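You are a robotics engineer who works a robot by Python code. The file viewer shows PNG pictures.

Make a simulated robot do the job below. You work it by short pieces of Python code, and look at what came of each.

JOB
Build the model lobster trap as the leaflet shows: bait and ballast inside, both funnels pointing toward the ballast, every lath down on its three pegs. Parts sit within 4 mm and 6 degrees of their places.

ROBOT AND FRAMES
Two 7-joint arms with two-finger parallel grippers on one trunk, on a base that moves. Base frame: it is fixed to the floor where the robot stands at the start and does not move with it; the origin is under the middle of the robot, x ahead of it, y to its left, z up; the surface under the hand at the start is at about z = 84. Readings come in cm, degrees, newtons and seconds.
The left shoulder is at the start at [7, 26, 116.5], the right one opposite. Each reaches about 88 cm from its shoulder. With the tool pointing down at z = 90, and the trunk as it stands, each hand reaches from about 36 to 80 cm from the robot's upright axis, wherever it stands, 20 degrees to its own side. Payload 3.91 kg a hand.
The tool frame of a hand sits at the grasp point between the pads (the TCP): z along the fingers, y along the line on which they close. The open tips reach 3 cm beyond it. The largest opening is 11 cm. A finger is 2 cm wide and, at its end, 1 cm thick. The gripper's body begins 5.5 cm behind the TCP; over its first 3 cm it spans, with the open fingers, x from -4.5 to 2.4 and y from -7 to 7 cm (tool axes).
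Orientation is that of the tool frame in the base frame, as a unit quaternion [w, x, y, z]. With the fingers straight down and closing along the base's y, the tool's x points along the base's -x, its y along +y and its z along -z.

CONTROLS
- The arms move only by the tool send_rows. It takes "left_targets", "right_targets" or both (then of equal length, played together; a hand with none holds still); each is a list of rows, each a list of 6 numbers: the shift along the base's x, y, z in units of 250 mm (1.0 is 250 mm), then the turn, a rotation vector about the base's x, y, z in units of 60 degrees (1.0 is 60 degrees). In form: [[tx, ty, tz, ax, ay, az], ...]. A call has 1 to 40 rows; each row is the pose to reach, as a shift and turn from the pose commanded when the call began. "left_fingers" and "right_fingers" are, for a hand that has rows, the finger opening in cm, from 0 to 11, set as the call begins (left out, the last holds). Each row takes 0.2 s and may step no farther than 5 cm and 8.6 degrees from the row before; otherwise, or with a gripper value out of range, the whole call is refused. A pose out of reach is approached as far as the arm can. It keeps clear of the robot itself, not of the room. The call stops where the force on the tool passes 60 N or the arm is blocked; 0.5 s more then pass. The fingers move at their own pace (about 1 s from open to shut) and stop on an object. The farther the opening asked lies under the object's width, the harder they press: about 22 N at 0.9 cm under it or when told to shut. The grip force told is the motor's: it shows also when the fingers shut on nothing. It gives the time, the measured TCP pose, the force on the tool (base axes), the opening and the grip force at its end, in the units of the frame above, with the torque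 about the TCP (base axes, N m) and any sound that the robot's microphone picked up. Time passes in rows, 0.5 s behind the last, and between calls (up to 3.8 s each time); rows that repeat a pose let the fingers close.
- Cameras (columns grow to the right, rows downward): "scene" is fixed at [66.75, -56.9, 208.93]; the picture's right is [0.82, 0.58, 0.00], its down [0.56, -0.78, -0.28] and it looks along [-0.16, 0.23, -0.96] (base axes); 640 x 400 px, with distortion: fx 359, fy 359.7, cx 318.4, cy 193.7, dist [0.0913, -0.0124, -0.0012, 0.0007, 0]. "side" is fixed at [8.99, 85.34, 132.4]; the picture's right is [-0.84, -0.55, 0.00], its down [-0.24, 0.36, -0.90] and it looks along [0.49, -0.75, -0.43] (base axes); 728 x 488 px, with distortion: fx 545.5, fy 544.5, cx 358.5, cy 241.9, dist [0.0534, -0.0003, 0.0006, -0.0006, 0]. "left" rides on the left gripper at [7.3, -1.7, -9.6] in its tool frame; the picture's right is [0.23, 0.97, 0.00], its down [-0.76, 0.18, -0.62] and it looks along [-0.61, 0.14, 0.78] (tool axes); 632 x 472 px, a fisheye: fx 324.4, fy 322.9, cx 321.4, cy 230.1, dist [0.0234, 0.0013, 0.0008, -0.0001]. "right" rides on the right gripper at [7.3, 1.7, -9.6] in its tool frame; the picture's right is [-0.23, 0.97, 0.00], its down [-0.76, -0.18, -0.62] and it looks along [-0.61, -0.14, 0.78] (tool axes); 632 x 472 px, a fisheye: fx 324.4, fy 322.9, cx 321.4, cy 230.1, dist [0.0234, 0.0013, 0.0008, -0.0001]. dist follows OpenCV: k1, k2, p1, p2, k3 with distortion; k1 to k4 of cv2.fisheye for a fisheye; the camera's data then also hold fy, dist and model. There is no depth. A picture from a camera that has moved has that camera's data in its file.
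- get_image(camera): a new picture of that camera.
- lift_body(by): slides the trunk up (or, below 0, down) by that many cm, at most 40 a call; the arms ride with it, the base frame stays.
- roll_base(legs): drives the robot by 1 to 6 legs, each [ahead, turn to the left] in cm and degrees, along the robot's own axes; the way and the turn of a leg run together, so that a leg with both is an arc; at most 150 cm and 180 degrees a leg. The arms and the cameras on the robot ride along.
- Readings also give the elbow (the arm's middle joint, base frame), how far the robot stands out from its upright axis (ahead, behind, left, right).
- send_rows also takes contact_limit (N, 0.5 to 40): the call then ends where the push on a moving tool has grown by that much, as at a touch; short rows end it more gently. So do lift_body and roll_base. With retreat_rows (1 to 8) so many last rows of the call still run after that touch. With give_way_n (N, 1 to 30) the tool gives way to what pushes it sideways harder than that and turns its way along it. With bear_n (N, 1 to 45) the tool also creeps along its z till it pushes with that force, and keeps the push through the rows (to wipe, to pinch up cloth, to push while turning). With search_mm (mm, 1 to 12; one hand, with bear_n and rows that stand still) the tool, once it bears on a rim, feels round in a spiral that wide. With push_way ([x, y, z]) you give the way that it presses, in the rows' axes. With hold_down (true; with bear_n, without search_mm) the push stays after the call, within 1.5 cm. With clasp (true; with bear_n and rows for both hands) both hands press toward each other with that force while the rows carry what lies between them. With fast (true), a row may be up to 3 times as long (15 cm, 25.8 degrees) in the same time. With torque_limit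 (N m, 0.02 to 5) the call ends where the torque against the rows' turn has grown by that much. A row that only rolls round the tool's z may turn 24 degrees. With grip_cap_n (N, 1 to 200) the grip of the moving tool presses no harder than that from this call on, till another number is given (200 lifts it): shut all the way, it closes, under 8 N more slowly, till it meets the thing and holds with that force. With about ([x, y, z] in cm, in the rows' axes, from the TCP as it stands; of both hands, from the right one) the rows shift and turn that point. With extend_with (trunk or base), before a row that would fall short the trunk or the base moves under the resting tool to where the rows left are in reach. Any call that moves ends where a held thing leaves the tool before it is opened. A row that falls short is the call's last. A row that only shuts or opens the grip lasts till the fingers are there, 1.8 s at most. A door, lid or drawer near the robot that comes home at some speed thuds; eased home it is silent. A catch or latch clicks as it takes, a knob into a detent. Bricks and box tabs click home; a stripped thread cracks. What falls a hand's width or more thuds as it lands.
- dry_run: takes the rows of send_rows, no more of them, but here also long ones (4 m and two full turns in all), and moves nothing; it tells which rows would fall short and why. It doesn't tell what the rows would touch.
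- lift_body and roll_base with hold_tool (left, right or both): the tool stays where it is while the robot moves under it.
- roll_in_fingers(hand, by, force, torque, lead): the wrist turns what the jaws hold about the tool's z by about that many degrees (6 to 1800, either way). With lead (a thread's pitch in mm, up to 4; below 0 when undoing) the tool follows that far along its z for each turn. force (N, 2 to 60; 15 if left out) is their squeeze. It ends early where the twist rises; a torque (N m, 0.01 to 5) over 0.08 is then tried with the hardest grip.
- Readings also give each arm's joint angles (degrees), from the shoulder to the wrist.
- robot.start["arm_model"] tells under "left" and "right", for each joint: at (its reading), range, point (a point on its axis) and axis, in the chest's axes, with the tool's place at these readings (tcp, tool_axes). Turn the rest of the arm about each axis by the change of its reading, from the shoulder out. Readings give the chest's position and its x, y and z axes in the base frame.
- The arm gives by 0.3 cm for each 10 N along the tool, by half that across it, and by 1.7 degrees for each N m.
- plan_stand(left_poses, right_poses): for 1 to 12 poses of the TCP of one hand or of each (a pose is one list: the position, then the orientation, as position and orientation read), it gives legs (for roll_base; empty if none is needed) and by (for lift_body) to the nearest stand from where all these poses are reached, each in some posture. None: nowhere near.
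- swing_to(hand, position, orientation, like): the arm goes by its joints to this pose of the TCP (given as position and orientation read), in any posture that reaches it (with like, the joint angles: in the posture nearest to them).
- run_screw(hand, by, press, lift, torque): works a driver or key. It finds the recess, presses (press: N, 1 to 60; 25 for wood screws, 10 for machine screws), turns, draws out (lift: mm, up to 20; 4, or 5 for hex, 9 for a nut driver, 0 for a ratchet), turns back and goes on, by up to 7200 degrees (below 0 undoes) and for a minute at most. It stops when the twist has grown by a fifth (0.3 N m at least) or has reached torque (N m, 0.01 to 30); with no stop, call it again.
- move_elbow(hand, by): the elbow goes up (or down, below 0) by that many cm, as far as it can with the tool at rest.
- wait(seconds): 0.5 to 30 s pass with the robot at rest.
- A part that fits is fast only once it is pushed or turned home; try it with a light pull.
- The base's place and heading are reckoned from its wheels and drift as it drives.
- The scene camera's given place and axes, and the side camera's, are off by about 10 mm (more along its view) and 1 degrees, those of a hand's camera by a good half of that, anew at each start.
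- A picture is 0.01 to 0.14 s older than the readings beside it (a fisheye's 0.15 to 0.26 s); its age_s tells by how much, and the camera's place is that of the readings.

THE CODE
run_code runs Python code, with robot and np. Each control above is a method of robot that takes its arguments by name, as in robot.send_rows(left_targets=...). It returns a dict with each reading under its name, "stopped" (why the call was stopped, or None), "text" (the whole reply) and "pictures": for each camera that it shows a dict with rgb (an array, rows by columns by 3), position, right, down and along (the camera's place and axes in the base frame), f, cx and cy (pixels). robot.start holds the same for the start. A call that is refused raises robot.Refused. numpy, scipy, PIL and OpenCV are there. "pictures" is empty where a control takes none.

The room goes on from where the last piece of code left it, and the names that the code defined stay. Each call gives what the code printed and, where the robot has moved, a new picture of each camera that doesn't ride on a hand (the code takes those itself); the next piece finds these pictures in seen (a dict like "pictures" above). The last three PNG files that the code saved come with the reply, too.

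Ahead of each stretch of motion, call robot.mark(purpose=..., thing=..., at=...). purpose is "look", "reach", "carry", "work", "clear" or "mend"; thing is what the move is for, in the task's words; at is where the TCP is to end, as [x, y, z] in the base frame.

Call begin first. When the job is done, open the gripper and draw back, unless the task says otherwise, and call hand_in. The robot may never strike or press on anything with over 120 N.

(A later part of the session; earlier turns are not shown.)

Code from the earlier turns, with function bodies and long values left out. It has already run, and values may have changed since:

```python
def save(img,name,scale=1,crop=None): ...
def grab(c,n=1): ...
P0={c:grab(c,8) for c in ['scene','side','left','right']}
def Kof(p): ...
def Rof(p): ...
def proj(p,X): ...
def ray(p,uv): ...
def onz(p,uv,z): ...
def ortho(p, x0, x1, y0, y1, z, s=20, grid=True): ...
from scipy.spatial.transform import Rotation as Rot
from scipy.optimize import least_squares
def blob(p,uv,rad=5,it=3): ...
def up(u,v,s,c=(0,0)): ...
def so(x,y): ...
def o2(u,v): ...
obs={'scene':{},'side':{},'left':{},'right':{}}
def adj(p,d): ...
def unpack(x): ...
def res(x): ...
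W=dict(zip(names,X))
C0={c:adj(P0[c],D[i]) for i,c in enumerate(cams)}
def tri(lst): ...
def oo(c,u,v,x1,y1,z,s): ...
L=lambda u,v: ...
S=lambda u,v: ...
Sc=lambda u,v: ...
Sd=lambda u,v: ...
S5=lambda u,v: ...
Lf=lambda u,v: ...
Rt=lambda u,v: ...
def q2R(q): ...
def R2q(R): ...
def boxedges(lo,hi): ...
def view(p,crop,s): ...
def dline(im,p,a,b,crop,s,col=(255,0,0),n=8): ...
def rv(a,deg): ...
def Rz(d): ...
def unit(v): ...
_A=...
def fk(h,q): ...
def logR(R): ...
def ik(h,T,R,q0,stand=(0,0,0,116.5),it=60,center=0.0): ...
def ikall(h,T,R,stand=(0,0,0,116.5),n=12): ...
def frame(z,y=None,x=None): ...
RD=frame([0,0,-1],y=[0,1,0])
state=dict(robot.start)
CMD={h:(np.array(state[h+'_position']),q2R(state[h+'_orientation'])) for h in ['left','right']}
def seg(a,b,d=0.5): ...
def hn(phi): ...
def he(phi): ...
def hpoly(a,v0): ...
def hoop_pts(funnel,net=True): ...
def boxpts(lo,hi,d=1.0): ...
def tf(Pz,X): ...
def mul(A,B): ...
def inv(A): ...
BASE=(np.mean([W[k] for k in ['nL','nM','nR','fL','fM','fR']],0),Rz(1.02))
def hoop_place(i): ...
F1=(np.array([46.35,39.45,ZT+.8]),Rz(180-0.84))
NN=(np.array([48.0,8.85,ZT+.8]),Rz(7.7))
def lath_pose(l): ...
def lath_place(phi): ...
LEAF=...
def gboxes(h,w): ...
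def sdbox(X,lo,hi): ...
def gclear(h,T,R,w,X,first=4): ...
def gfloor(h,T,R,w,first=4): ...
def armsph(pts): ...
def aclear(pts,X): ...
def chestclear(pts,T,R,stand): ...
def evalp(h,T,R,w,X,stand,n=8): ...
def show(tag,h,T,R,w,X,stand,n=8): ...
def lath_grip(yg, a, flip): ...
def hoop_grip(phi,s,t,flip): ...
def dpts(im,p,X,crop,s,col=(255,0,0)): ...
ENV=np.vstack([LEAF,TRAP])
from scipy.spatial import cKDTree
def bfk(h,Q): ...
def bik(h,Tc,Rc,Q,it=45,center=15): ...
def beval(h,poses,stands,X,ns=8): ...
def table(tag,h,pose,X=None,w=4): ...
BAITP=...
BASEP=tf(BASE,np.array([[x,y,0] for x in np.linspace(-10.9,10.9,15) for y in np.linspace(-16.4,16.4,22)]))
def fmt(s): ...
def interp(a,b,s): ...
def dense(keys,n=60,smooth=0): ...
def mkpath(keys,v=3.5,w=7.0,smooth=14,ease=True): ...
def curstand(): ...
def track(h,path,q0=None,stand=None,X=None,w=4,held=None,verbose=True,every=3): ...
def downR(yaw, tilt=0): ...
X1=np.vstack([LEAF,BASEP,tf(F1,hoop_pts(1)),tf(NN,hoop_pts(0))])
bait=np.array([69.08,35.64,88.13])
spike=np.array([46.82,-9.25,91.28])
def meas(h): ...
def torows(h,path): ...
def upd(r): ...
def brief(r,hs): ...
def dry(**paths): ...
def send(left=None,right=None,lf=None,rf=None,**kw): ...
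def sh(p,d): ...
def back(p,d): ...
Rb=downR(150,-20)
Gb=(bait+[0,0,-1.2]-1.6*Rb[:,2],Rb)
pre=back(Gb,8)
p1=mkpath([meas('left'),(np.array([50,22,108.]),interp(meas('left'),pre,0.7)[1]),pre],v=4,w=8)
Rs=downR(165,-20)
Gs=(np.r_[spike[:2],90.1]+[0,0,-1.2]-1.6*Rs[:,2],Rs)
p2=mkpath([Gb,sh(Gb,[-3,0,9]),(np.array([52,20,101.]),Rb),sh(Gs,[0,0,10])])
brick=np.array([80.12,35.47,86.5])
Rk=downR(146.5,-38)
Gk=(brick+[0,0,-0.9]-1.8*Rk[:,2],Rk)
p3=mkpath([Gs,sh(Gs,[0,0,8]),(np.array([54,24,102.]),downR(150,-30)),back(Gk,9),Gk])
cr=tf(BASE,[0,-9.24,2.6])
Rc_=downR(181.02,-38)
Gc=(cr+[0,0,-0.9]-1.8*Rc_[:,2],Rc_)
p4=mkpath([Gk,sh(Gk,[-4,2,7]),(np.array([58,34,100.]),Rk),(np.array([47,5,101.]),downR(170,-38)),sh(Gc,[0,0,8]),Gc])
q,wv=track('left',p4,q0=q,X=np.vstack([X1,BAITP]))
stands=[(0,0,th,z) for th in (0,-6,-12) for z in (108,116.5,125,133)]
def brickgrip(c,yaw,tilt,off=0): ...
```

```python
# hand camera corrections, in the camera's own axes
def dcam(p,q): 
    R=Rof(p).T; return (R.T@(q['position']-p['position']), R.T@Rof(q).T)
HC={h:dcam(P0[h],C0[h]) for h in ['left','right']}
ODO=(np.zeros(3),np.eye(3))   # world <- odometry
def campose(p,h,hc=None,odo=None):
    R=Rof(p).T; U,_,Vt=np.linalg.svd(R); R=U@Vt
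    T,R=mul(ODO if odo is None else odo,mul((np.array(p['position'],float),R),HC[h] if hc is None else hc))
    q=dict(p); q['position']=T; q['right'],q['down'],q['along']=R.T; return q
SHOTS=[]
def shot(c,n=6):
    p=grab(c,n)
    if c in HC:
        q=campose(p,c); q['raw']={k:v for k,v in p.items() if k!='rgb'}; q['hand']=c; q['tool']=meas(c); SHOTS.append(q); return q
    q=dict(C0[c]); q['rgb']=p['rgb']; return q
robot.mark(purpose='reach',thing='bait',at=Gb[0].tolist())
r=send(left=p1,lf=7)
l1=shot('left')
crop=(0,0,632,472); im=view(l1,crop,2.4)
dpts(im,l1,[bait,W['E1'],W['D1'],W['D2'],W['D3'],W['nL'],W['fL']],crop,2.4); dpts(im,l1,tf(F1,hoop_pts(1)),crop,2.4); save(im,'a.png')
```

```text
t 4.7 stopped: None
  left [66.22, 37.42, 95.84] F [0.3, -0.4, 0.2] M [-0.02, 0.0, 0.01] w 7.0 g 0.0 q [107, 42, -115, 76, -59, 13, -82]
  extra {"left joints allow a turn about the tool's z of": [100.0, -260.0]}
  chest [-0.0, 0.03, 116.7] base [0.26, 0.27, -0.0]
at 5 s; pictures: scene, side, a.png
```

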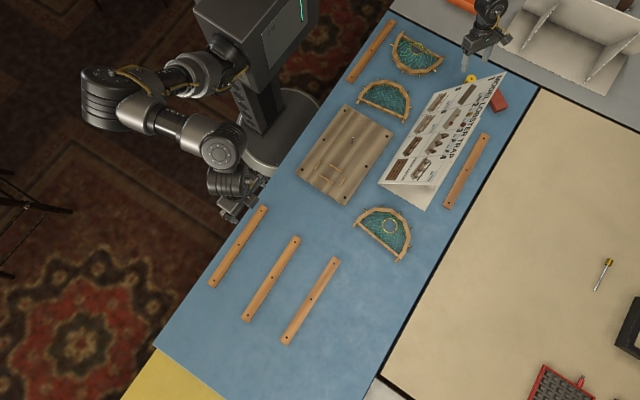

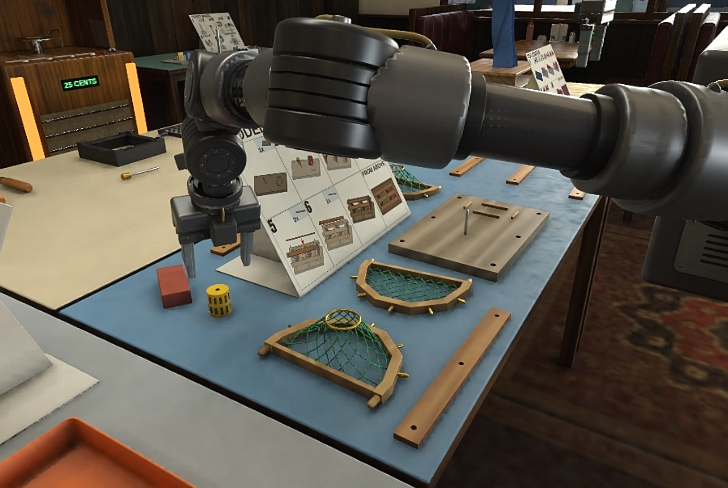

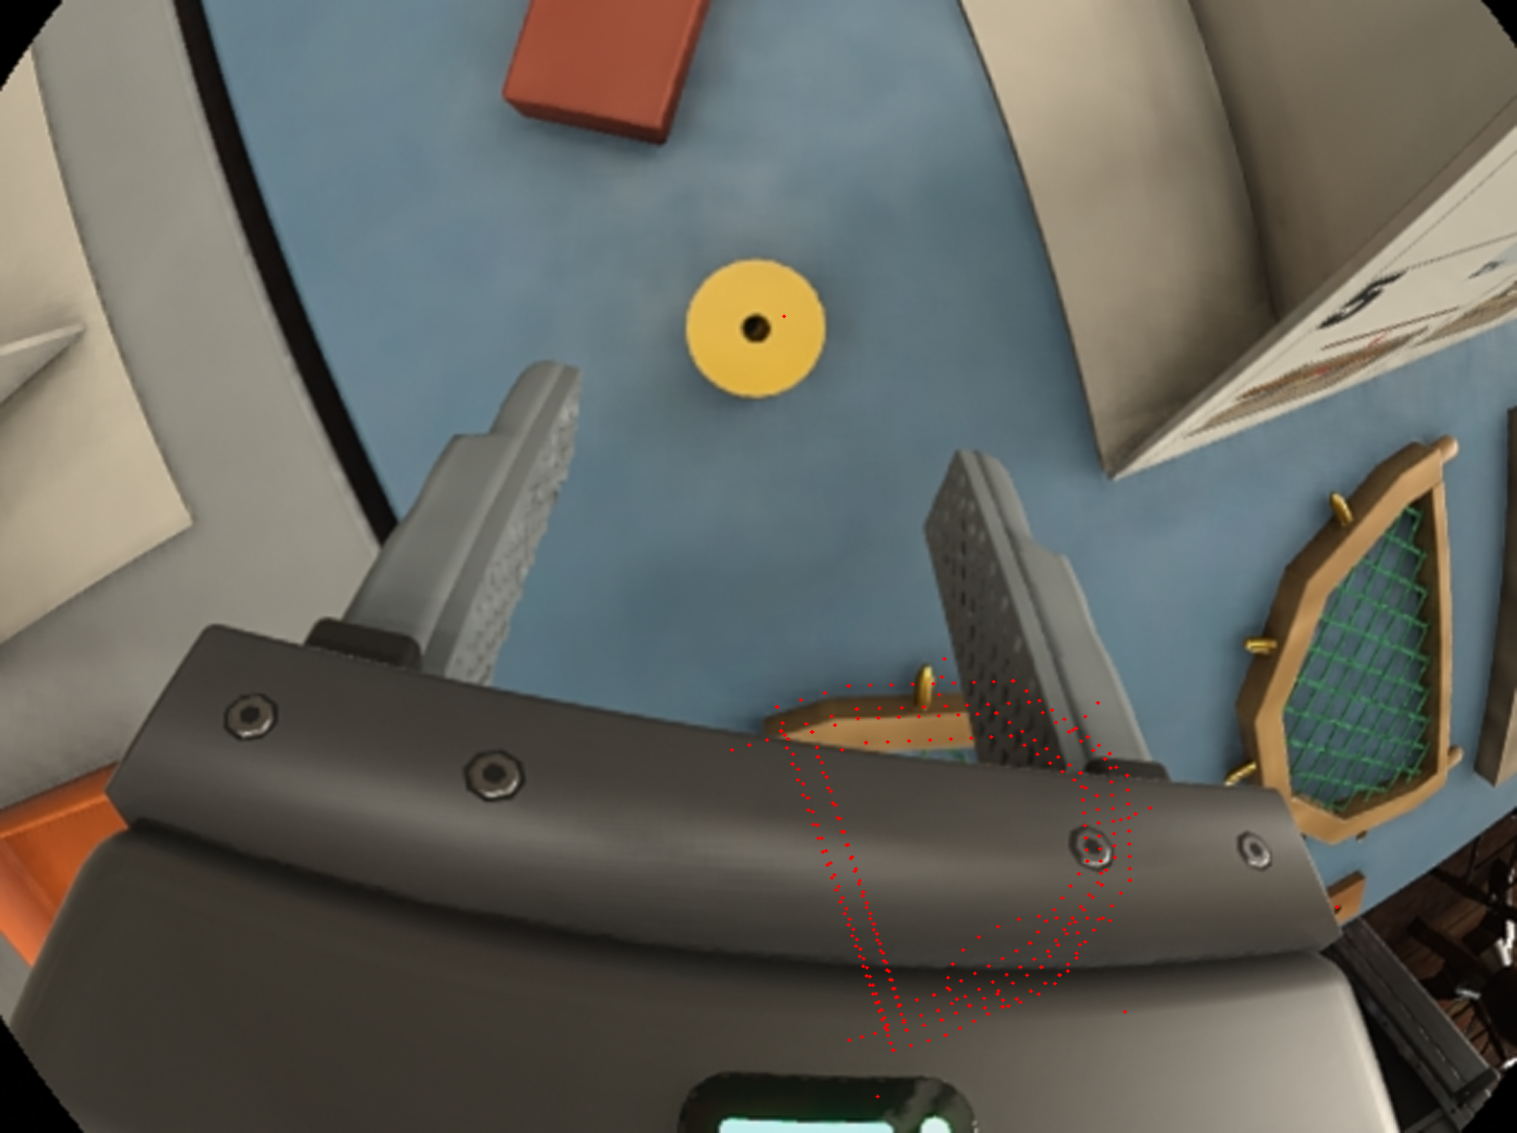

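```python
VIEWS={'scene':dict(cam='scene',raw=P0['scene'],odo=0),'side':dict(cam='side',raw=P0['side'],odo=0),'l0':dict(cam='left',raw=P0['left'],odo=0),'r0':dict(cam='right',raw=P0['right'],odo=0)}
OBS=[]
for c,vn in [('scene','scene'),('side','side'),('left','l0'),('right','r0')]:
    for k,v in obs[c].items(): OBS.append((vn,k,np.array(v),0.2))
def addobs(vn,k,uv,s=0.5): OBS.append((vn,k,np.array(uv,float),s))
def addview(n,q,odo=0): VIEWS[n]=dict(cam=q['hand'],raw=dict(q['raw'],rgb=q['rgb']),odo=odo,tool=q['tool'])
addview('l1',l1)
addobs('l1','bait',blob(l1,up(756,328,2.4),9),0.2)
addobs('l1','D3',blob(l1,up(1336,908,2.4),3),0.6)
addobs('l1','leafBL',up(1115,478,2.4),1); addobs('side','leafBL',Sd(638,511)[1],.6); addobs('scene','leafBL',Sc(225,373)[1],.6); addobs('l0','leafBL',Lf(859,555)[1],.7)
addobs('l1','Fp72f',up(926,667,2.4),.8); addobs('side','Fp72f',Sd(594,622)[1],.7)
addobs('l1','Np0',up(1246,646,2.4),.8); addobs('side','Np0',Sd(996,564)[1],.7)
addobs('l1','Np36',up(1335,494,2.4),.8); addobs('side','Np36',Sd(870,503)[1],.7)
addobs('l1','Ncor',up(1428,441,2.4),1.2); addobs('side','Ncor',S(1336,133)[1],.7); addobs('l0','Ncor',L(1338,135)[1],.7)
addobs('l1','bk1',up(503,97,2.4),1); addobs('side','bk1',up(221,459,10,(140,250)),.5)
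addobs('l1','bk2',up(668,129,2.4),1); addobs('side','bk2',up(499,400,10,(140,250)),.5)
addobs('side','spT',Sd(1311,158)[1],.5); addobs('l0','spT',Lf(460,393)[1],.7); addobs('r0','spT',Rt(1226,222)[1],.7)
PT={k:W[k].copy() for k in W}
def d2p(d): return (d[:3],Rot.from_rotvec(np.radians(d[3:6])).as_matrix())
CP={c:np.zeros(6) for c in ['scene','side','left','right']}; OD={0:np.zeros(3)}
def odoT(o): return (np.array([o[0],o[1],0.]),Rz(o[2]))
def vcam(vn,cp=None,od=None,vd=None):
    cp=cp or CP; od=od or OD; v=VIEWS[vn]
    hc=d2p(cp[v['cam']])
    if vd is not None: hc=mul(hc,d2p(vd))
    return campose(v['raw'],None,hc,odoT(od[v['odo']]))
VD={}
PRI=[]
def bundle(verbose=True):
    global HC,C0
    ks=sorted({o[1] for o in OBS}); vs=[v for v in VIEWS if VIEWS[v]['cam'] in HC]; ods=[o for o in OD if o!=0]
    for k in ks:
        if k not in PT: PT[k]=tri([(vcam(o[0]),o[2]) for o in OBS if o[1]==k])[0]
    byv={v:[o for o in OBS if o[0]==v] for v in VIEWS}
    cs=list(CP)
    x0=np.r_[np.ravel([CP[c] for c in cs]),np.ravel([VD.get(v,np.zeros(6)) for v in vs]),np.ravel([OD[o] for o in ods]),np.ravel([PT[k] for k in ks])]
    def un(x):
        i=24; cp=dict(zip(cs,x[:24].reshape(4,6))); vd=dict(zip(vs,x[i:i+6*len(vs)].reshape(-1,6))); i+=6*len(vs)
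        od={0:np.zeros(3)}; od.update(zip(ods,x[i:i+3*len(ods)].reshape(-1,3))); i+=3*len(ods)
        return cp,vd,od,dict(zip(ks,x[i:].reshape(-1,3)))
    def rs(x):
        cp,vd,od,pt=un(x); r=[]
        for v,os_ in byv.items():
            if not os_: continue
            q=vcam(v,cp,od,vd.get(v)); r.append(((proj(q,[pt[o[1]] for o in os_])-np.array([o[2] for o in os_]))/np.array([o[3] for o in os_])[:,None]).ravel())
        for c in cs: r.append(cp[c]/(np.array([.7,.7,1.2,.8,.8,.8]) if c in('scene','side') else np.array([.35,.35,.6,.45,.45,.45])))
        for v in vs: r.append(vd[v]/np.array([.05,.05,.05,.08,.08,.08]))
        for o in ods: r.append(od[o]/np.array([3,3,3]))
        zb=np.array([pt[k][2] for k in ks if k in ('nL','nM','nR','fL','fM','fR')]); r.append((zb-zb.mean())/0.01)
        zl=np.array([pt[k][2] for k in ks if len(k)==2 and k[0] in 'ABCDE' and k[1] in '123']); r.append((zl-zl.mean())/0.01)
        for f in PRI: r.append(np.atleast_1d(f(cp,od,pt)))
        return np.concatenate(r)
    s=least_squares(rs,x0,loss='soft_l1',max_nfev=40)
    cp,vd,od,pt=un(s.x); CP.update(cp); VD.update(vd); OD.update(od); PT.update(pt)
    HC={h:d2p(CP[h]) for h in ['left','right']}
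    C0={'scene':vcam('scene'),'side':vcam('side'),'left':vcam('l0'),'right':vcam('r0')}
    if verbose:
        print('rms',np.sqrt(np.mean(s.fun**2)),'n',len(s.fun))
        for c in cs: print(c,CP[c])
        for v in vs: print(v,VD[v])
        print('odo',OD)
        bad=[(o[0],o[1],np.round(proj(vcam(o[0],vd=VD.get(o[0])),PT[o[1]])[0]-o[2],1).tolist()) for o in OBS if np.abs(proj(vcam(o[0],vd=VD.get(o[0])),PT[o[1]])[0]-o[2]).max()>2.2*o[3]]
        print('bad',bad)
bundle()
print({k:np.round(v,2).tolist() for k,v in PT.items()})
l1c=vcam('l1'); T,R=meas('left')
crop=(130,120,480,330); im=view(l1c,crop,4)
for lo,hi in gboxes('left',7)[:2]:
    for a,b in boxedges((-1,lo[1],0),(1,hi[1],3)): dline(im,l1c,T+R@a,T+R@b,crop,4)
save(im,'a.png')
sd=shot('side'); crop=(160,180,280,320); im=view(sd,crop,8)
for lo,hi in gboxes('left',7)[:2]:
    for a,b in boxedges((-1,lo[1],0),(1,hi[1],3)): dline(im,sd,T+R@a,T+R@b,crop,8)
save(im,'b.png')
```

```text
rms 1.5324670205782438 n 225
scene [ 0.27  0.07 -0.31 -1.65 -0.34  0.02]
side [-0.19  0.16  0.29 -0.15 -0.56 -0.12]
left [ 0.33  0.14  0.07  0.17  0.15 -0.5 ]
right [ 0.22 -0.28 -0.31 -0.21  0.14  0.12]
l0 [ 0.    0.01 -0.02 -0.02  0.05 -0.06]
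r0 [ 0.   -0.   -0.   -0.01  0.    0.  ]
l1 [ 0.   -0.01  0.02  0.02 -0.04  0.04]
odo {0: array([0., 0., 0.])}
bad [('l1', 'D3', [-1.5, -0.1]), ('l1', 'leafBL', [-2.6, 0.0]), ('l1', 'Np0', [2.2, 0.2]), ('side', 'Np0', [-0.7, 5.3]), ('side', 'Np36', [0.6, -13.8]), ('side', 'bk2', [1.1, 0.0])]
{'nL': [37.43, 0.26, 85.98], 'nM': [37.73, -13.67, 85.98], 'nR': [37.98, -27.6, 85.98], 'fL': [55.83, 0.62, 85.98], 'fM': [56.11, -13.31, 85.98], 'fR': [56.39, -27.24, 85.98], 'A1': [34.96, -48.0, 84.8], 'A2': [35.87, -61.89, 84.8], 'A3': [36.75, -75.79, 84.8], 'B1': [51.14, -50.02, 84.8], 'B2': [51.94, -63.95, 84.8], 'B3': [52.7, -77.81, 84.8], 'C1': [66.27, -48.11, 84.8], 'C2': [66.55, -62.02, 84.8], 'C3': [67.01, -75.93, 84.8], 'D1': [30.89, 41.66, 84.8], 'D2': [31.15, 27.72, 84.8], 'D3': [31.42, 13.77, 84.8], 'E1': [84.74, 20.31, 84.8], 'E2': [85.89, 6.41, 84.8], 'E3': [87.02, -7.45, 84.8], 'bait': [68.88, 36.16, 88.28], 'Fp72f': [56.49, 33.84, 84.93], 'Ncor': [58.09, 10.58, 85.24], 'Np0': [48.71, 17.54, 80.37], 'Np36': [56.61, 14.96, 83.36], 'bk1': [76.93, 40.49, 86.66], 'bk2': [74.6, 36.73, 86.63], 'leafBL': [60.79, 26.05, 84.42], 'spT': [46.81, -8.98, 91.35]}
at 5 s; pictures: a.png, b.png
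```

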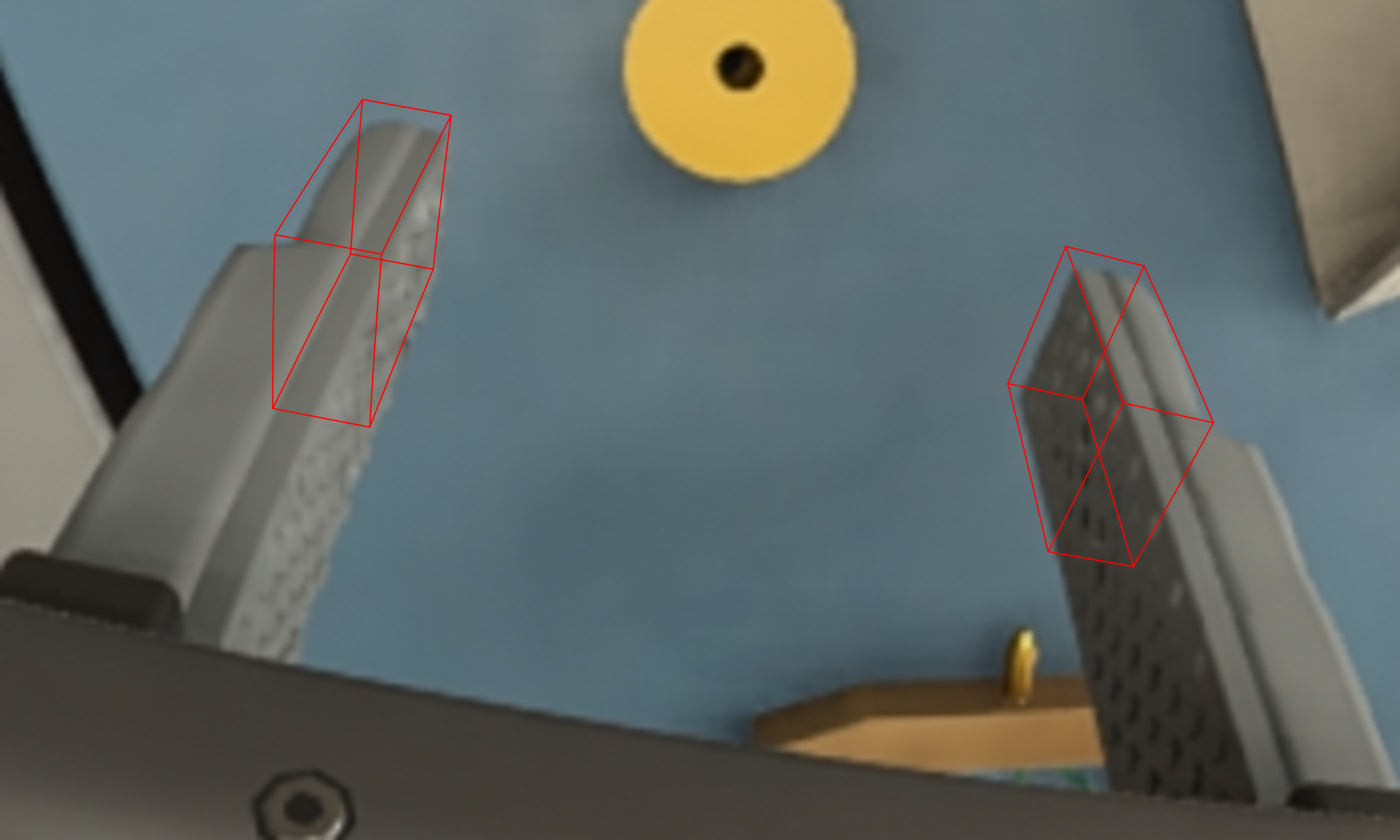

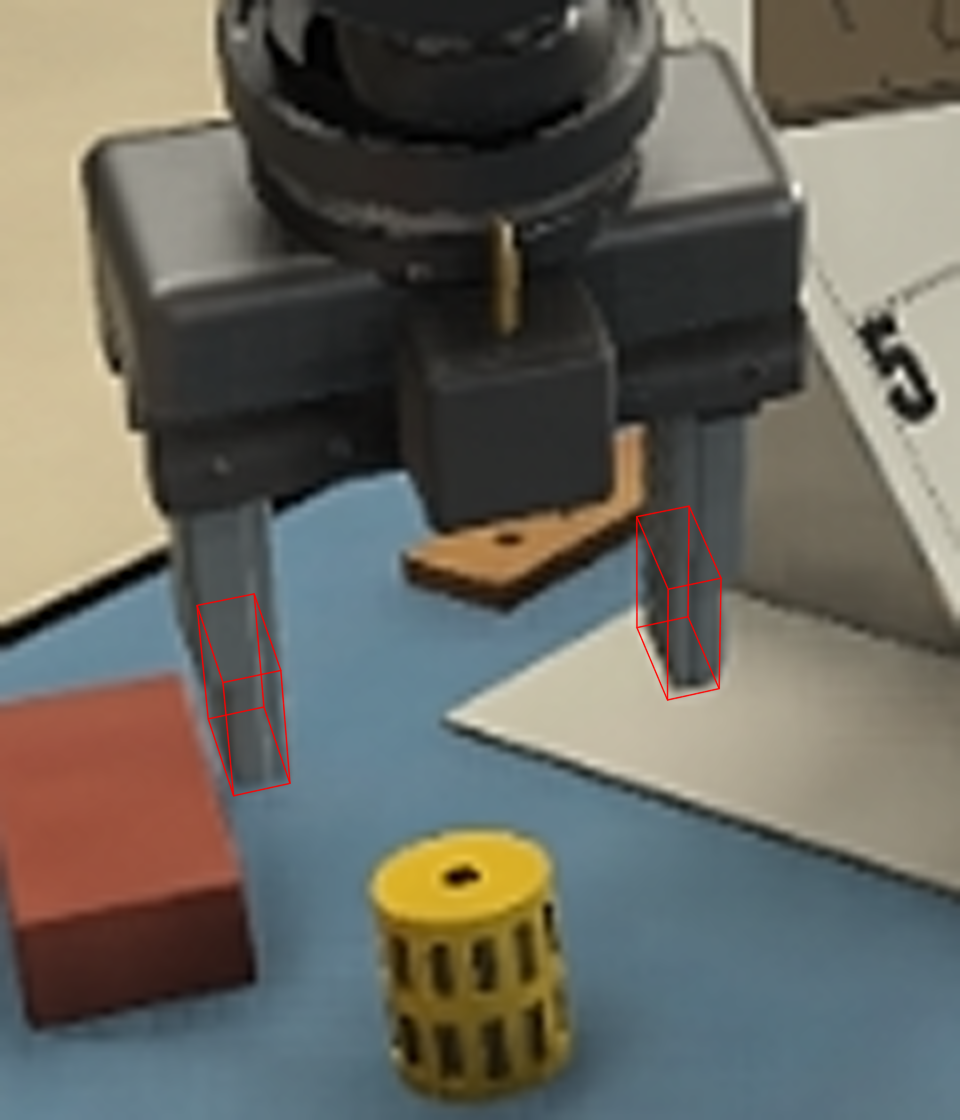

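```python
OBS[:]=[o for o in OBS if o[1] not in('Np0','Np36')]; PT.pop('Np0'); PT.pop('Np36')
for k,a,b in [('Np72',(1335,494),(843,428)),('Np36',(1246,646),(870,503)),('Np0',(1228,782),(996,564))]:
    addobs('l1',k,up(*a,2.4),1); addobs('side',k,Sd(*b)[1],.7)
bundle(); print({k:PT[k] for k in ['bait','spT','nL','Np72','Np36','Np0']})
bait=PT['bait'].copy(); ZT=84.0
Gb=(bait+[0,0,-1.2]-1.6*Rb[:,2],Rb)
robot.mark(purpose='reach',thing='bait',at=Gb[0].tolist())
r=send(left=mkpath([meas('left'),back(Gb,3),Gb],v=2.5),lf=5.5)
r=send(left=[meas('left')],lf=0)
l2=shot('left'); addview('l2',l2)
save(l2['rgb'],'a.png',2)
```

```text
rms 0.5497016425902561 n 229
scene [ 0.26  0.03 -0.21 -1.65 -0.33  0.03]
side [-0.21  0.12  0.36 -0.16 -0.56 -0.12]
left [ 0.35  0.16  0.1   0.2   0.13 -0.48]
right [ 0.28 -0.28 -0.3  -0.2   0.14  0.13]
l0 [ 0.    0.02 -0.02 -0.03  0.07 -0.08]
r0 [ 0.   -0.   -0.   -0.01  0.    0.  ]
l1 [ 0.   -0.01  0.02  0.03 -0.06  0.06]
odo {0: array([0., 0., 0.])}
bad [('scene', 'bait', [-0.0, -0.5]), ('side', 'bk2', [1.1, 0.0])]
{'bait': array([68.86, 36.16, 88.33]), 'spT': array([46.82, -8.96, 91.38]), 'nL': array([37.45,  0.27, 86.01]), 'Np72': array([57.34, 16.18, 84.77]), 'Np36': array([52.54, 21.21, 85.06]), 'Np0': array([45.91, 22.1 , 85.01])}
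t 6.1 stopped: None
  left [68.29, 36.29, 88.63] F [-1.0, -0.1, -1.0] M [-0.02, 0.01, -0.01] w 5.51 g 0.1 q [98, 39, -115, 70, -52, 11, -84]
  extra {"left joints allow a turn about the tool's z of": [100.0, -280.0]}
  chest [0.02, 0.04, 116.7] base [0.26, 0.27, -0.0]
t 7.0 stopped: None
  left [68.31, 36.3, 88.63] F [-0.4, 1.1, 1.2] M [0.01, -0.03, 0.02] w 3.14 g 21.7 q [98, 39, -115, 70, -52, 11, -84]
  extra {'left_mean force': [0.22, -0.06, 0.18], 'right_mean force': [-0.28, 0.04, -0.16], "left joints allow a turn about the tool's z of": [100.0, -280.0]}
  chest [-0.0, 0.04, 116.7] base [0.26, 0.27, -0.0]
at 7 s; pictures: scene, side, a.png
```

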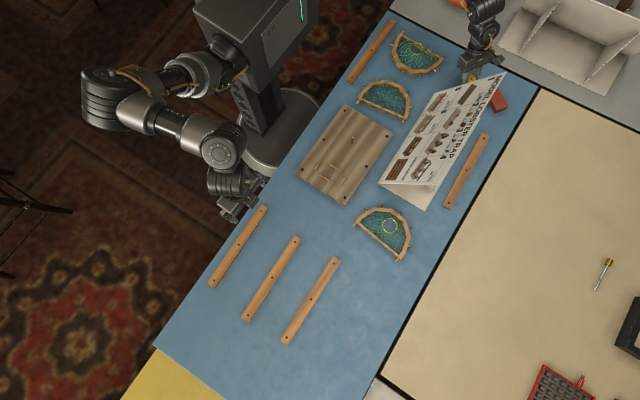

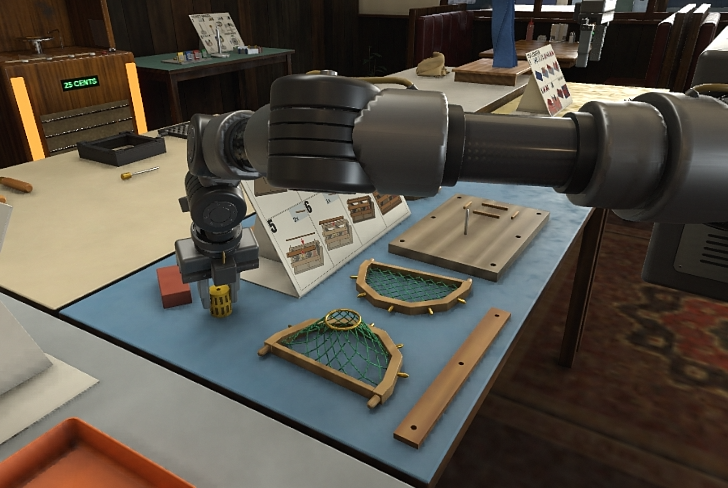

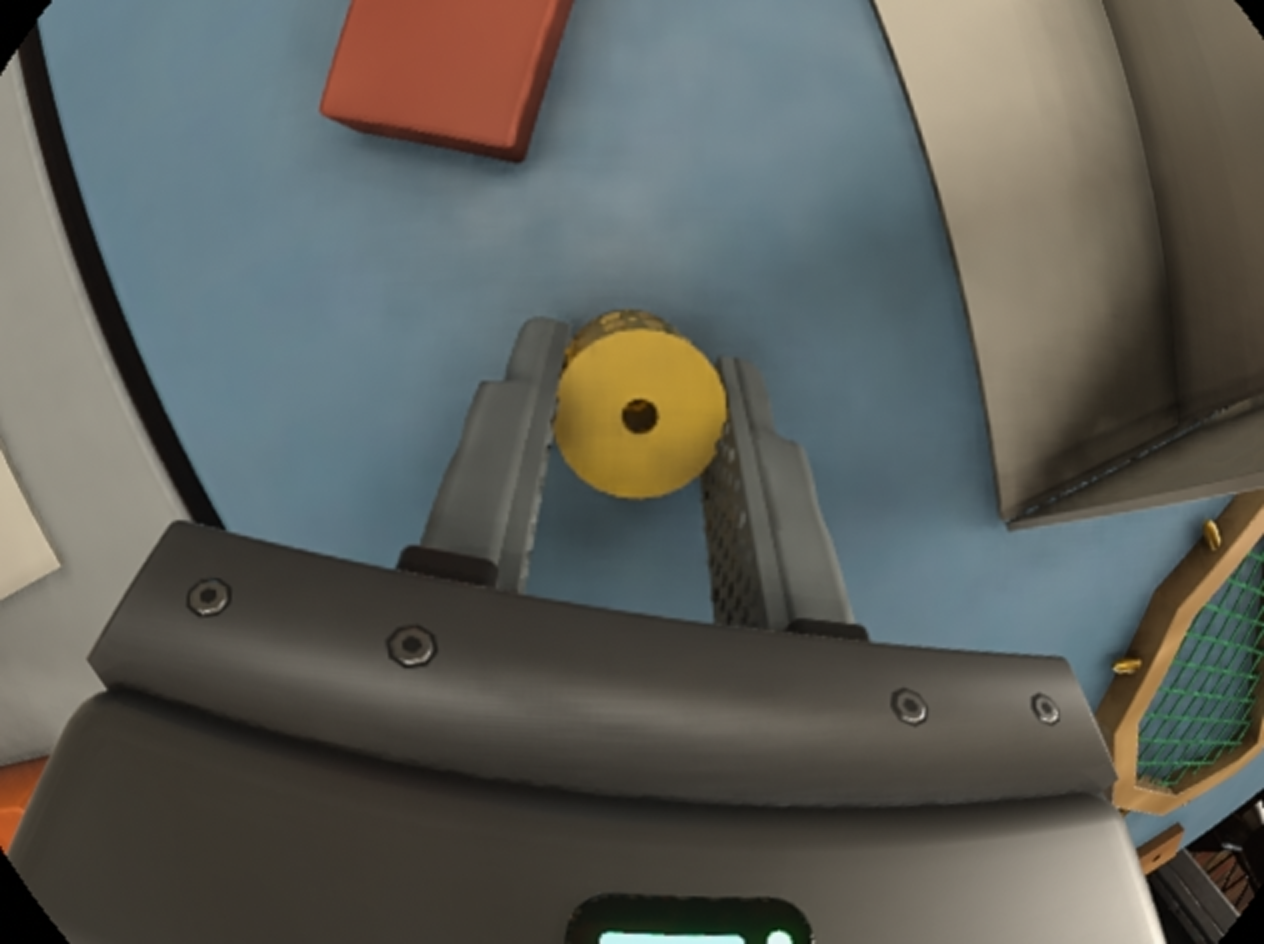

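```python
G=meas('left')
hb=onz(l2,blob(l2,up(640,416,2),13),bait[2])[0]; print('hole now',hb)
print('brick near corners',onz(l2,[up(321,109,2),up(520,150,2)],86.65),PT['bk1'],PT['bk2'])
addobs('l2','bk1',up(321,109,2),1.2); addobs('l2','bk2',up(520,150,2),1.2); addobs('l2','leafBL',up(1009,527,2),1.2); addobs('l2','Np72',up(1207,521,2),1); addobs('l2','Np36',up(1113,668,2),1); addobs('l2','D3',blob(l2,up(1159,856,2),2),0.7)
BH=mul(inv(G),(hb,np.eye(3)))  # bait top in tool
spike=PT['spT'].copy()
tgt=mul((spike+[-2.6,1.2,4.3+2.0],Rz(12)),inv(BH))
p2=mkpath([G,sh(G,[-2,0,9]),(np.array([53,22,101.]),G[1]),tgt],v=4)
q,wv=track('left',p2,X=X1,verbose=False); print(wv)
if dry(left=p2):
    robot.mark(purpose='carry',thing='bait',at=(tgt[0]+[2.6,-1.2,-7.3]).tolist())
    r=send(left=p2)
    l3=shot('left'); addview('l3',l3); r1=shot('right'); sd=shot('side')
    save(l3['rgb'],'a.png',2.4); save(r1['rgb'],'b.png',5,(440,0,632,200)); save(sd['rgb'],'c.png',7,(400,120,560,280))
```

```text
hole now [68.68 35.79 88.33]
brick near corners [[76.85 40.08 86.65]
 [74.35 36.4  86.65]] [76.89 40.48 86.7 ] [74.56 36.72 86.67]
[ 0.  12.3 12.2  5.7 16.  99. ]
DRY every row is in reach
t 11.0 stopped: None
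  left [43.67, -7.25, 97.99] F [0.0, -0.3, -0.5] M [0.04, -0.03, 0.02] w 3.14 g 22.1 q [115, -10, -104, 110, -69, -2, 11]
  extra {"left joints allow a turn about the tool's z of": [190.0, -160.0]}
  chest [-0.0, -0.0, 116.47] base [0.26, 0.27, -0.0]
at 11 s; pictures: scene, side, a.png, b.png, c.png
```

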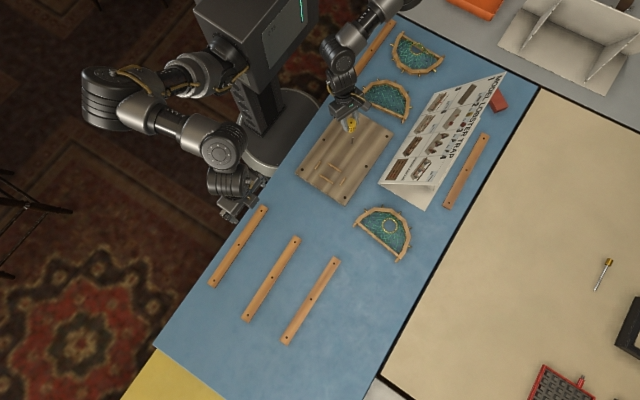

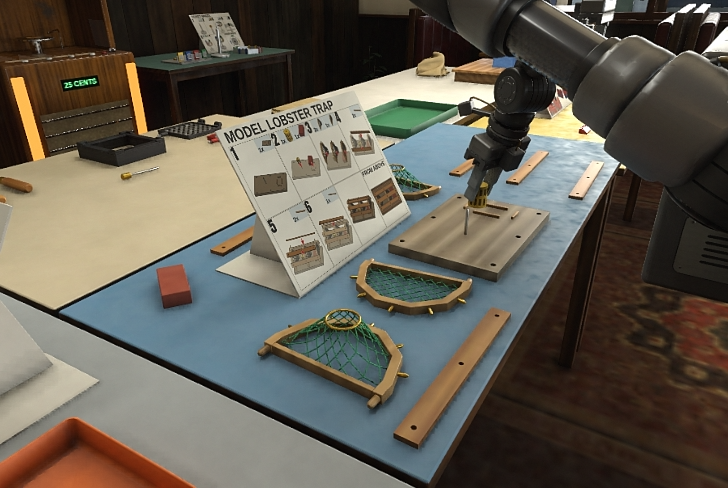

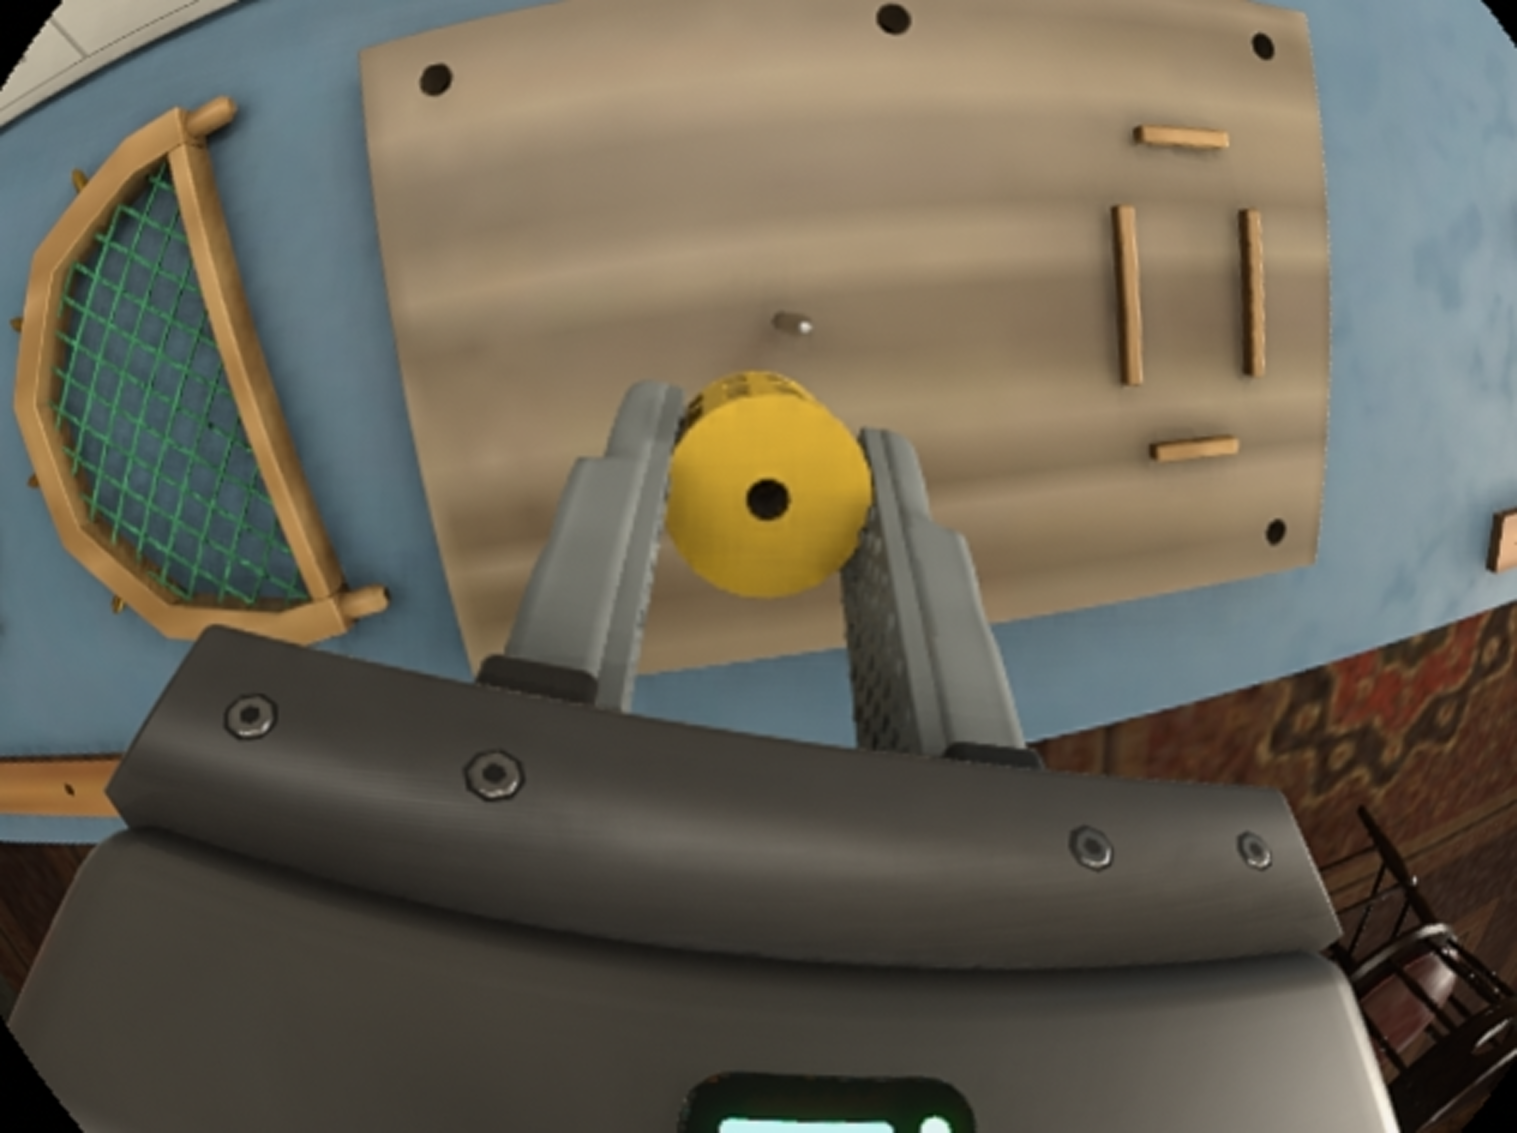

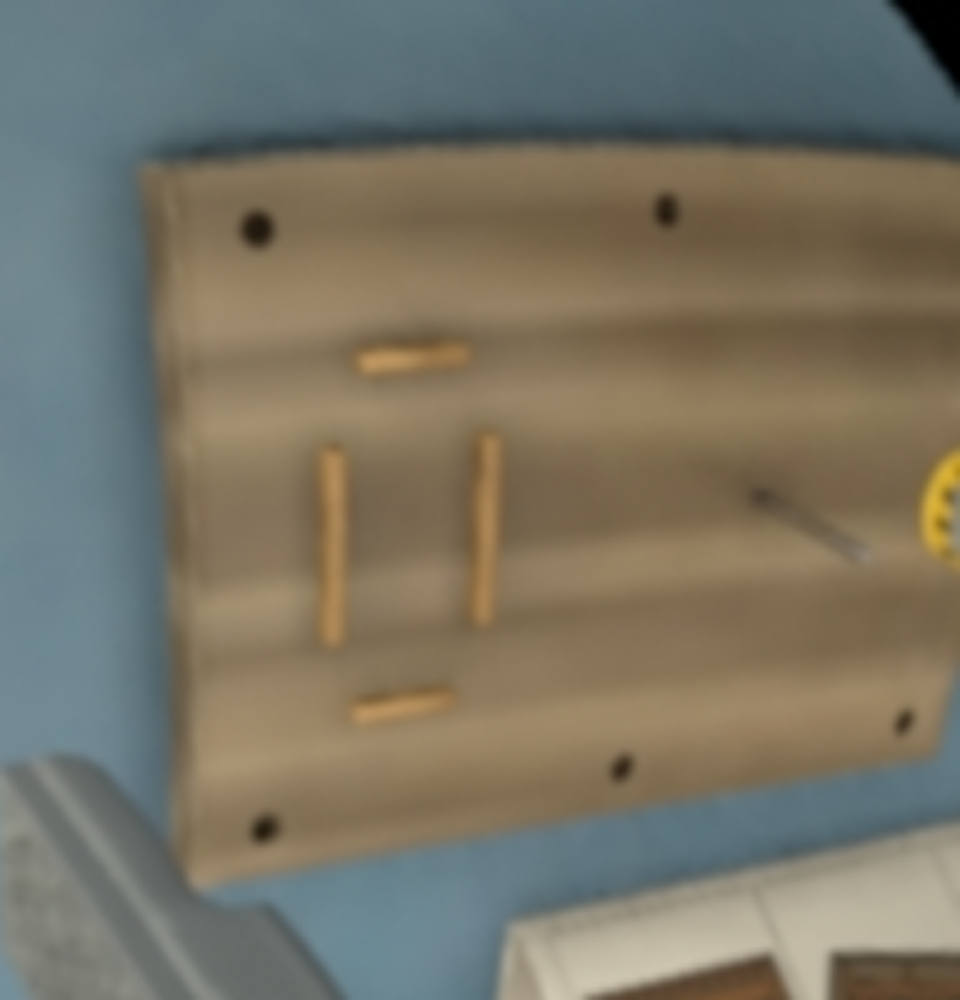

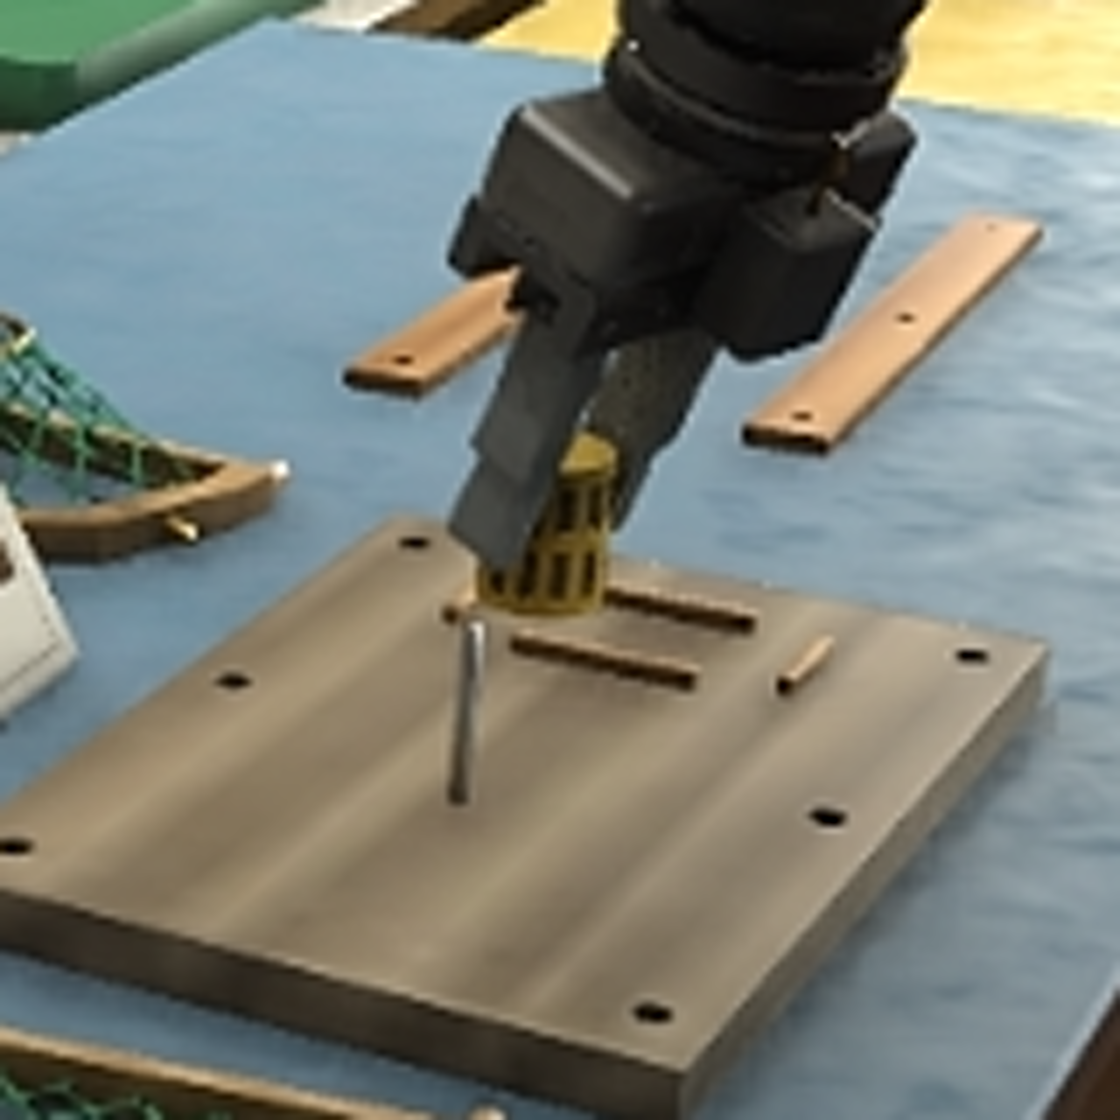

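```python
for k,uv,rad in [('fL',(436,79),10),('fM',(893,19),8),('fR',(1263,46),8),('nR',(1275,532),7),('D3',(69,790),4)]:
    addobs('l3',k,blob(l3,up(*uv,2.4),rad),0.25)
addobs('l3','spT',up(804,326,2.4),0.7)
addobs('l3','Ncor',up(176,109,2.4),1.2)
hole3=blob(l3,up(768,499,2.4),13); hole2=blob(l2,up(640,416,2),13); print(hole2,hole3)
addobs('l2','baitG',hole2,0.2)
T2,R2=l2['tool']
PT['baitG']=hb.copy()
PRI[:]=[lambda cp,od,pt:((pt['baitG']-T2)@R2[:,1])/0.03, lambda cp,od,pt:(pt['baitG'][2]-pt['bait'][2])/0.03]
bundle(); print({k:PT[k] for k in ['bait','baitG','spT','nL','nR','fL','fR','A1','bk1','bk2']})
l3c=vcam('l3',vd=VD['l3']); G3=meas('left')
BH=mul(inv(l2['tool']),(PT['baitG'],np.eye(3))); cur=mul(G3,BH); print('bait top now',cur[0],cur[1][:,2], 'resid px',proj(l3c,cur[0])-hole3)
def circ(c,R,r,n=48): return np.array([c+R@[r*np.cos(a),r*np.sin(a),0] for a in np.linspace(0,2*np.pi,n,endpoint=False)])
crop=(260,110,390,260); im=view(l3c,crop,7)
hB=PT['bait'][2]-(PT['nL'][2]-2.0); print('hB',hB)
X=np.vstack([circ(cur[0],cur[1],1.7),circ(cur[0],cur[1],.35,16),circ(cur[0]-hB*cur[1][:,2],cur[1],1.7),[PT['spT']],[np.r_[PT['spT'][:2],PT['nL'][2]]]])
dpts(im,l3c,X,crop,7); save(im,'a.png')
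sd=shot('side'); crop=(450,170,510,245); im=view(sd,crop,14); dpts(im,sd,X,crop,14); save(im,'b.png')
save(ortho(l3c,39,55,-29,-17,PT['nL'][2]+.5,60),'c.png')
```

```text
[319.6  208.19] [319.37 207.62]
rms 20.57470393623282 n 271
scene [ 0.21  0.47 -0.51 -1.56 -0.35 -0.07]
side [-0.01  0.27  0.15 -0.13 -0.65 -0.16]
left [ 0.15  0.11  0.13  0.39  0.3  -0.47]
right [-0.02 -0.2  -0.21 -0.19  0.2   0.03]
l0 [ 0.01  0.05 -0.11 -0.11 -0.01 -0.15]
r0 [-0.   -0.   -0.   -0.01  0.01  0.  ]
l1 [ 0.1   0.    0.1   0.02 -0.04  0.29]
l2 [-0.1  -0.01 -0.06 -0.    0.01 -0.05]
l3 [-0.01 -0.03  0.07  0.08  0.04  0.02]
odo {0: array([0., 0., 0.])}
bad [('side', 'fL', [0.5, -0.1]), ('side', 'bk2', [1.6, 0.0]), ('l3', 'D3', [84.6, -0.2])]
{'bait': array([68.92, 36.15, 88.14]), 'baitG': array([68.81, 36.  , 88.14]), 'spT': array([46.81, -9.14, 91.25]), 'nL': array([37.4 ,  0.13, 85.86]), 'nR': array([ 38.01, -27.81,  85.86]), 'fL': array([55.82,  0.49, 85.86]), 'fR': array([ 56.46, -27.44,  85.86]), 'A1': array([ 35.02, -48.26,  84.7 ]), 'bk1': array([77.09, 40.41, 86.41]), 'bk2': array([74.6 , 36.64, 86.45])}
bait top now [44.22 -7.44 97.5 ] [0. 0. 1.] resid px [[-2.57  4.72]]
hB 4.280469719697635
at 11 s; pictures: a.png, b.png, c.png
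```

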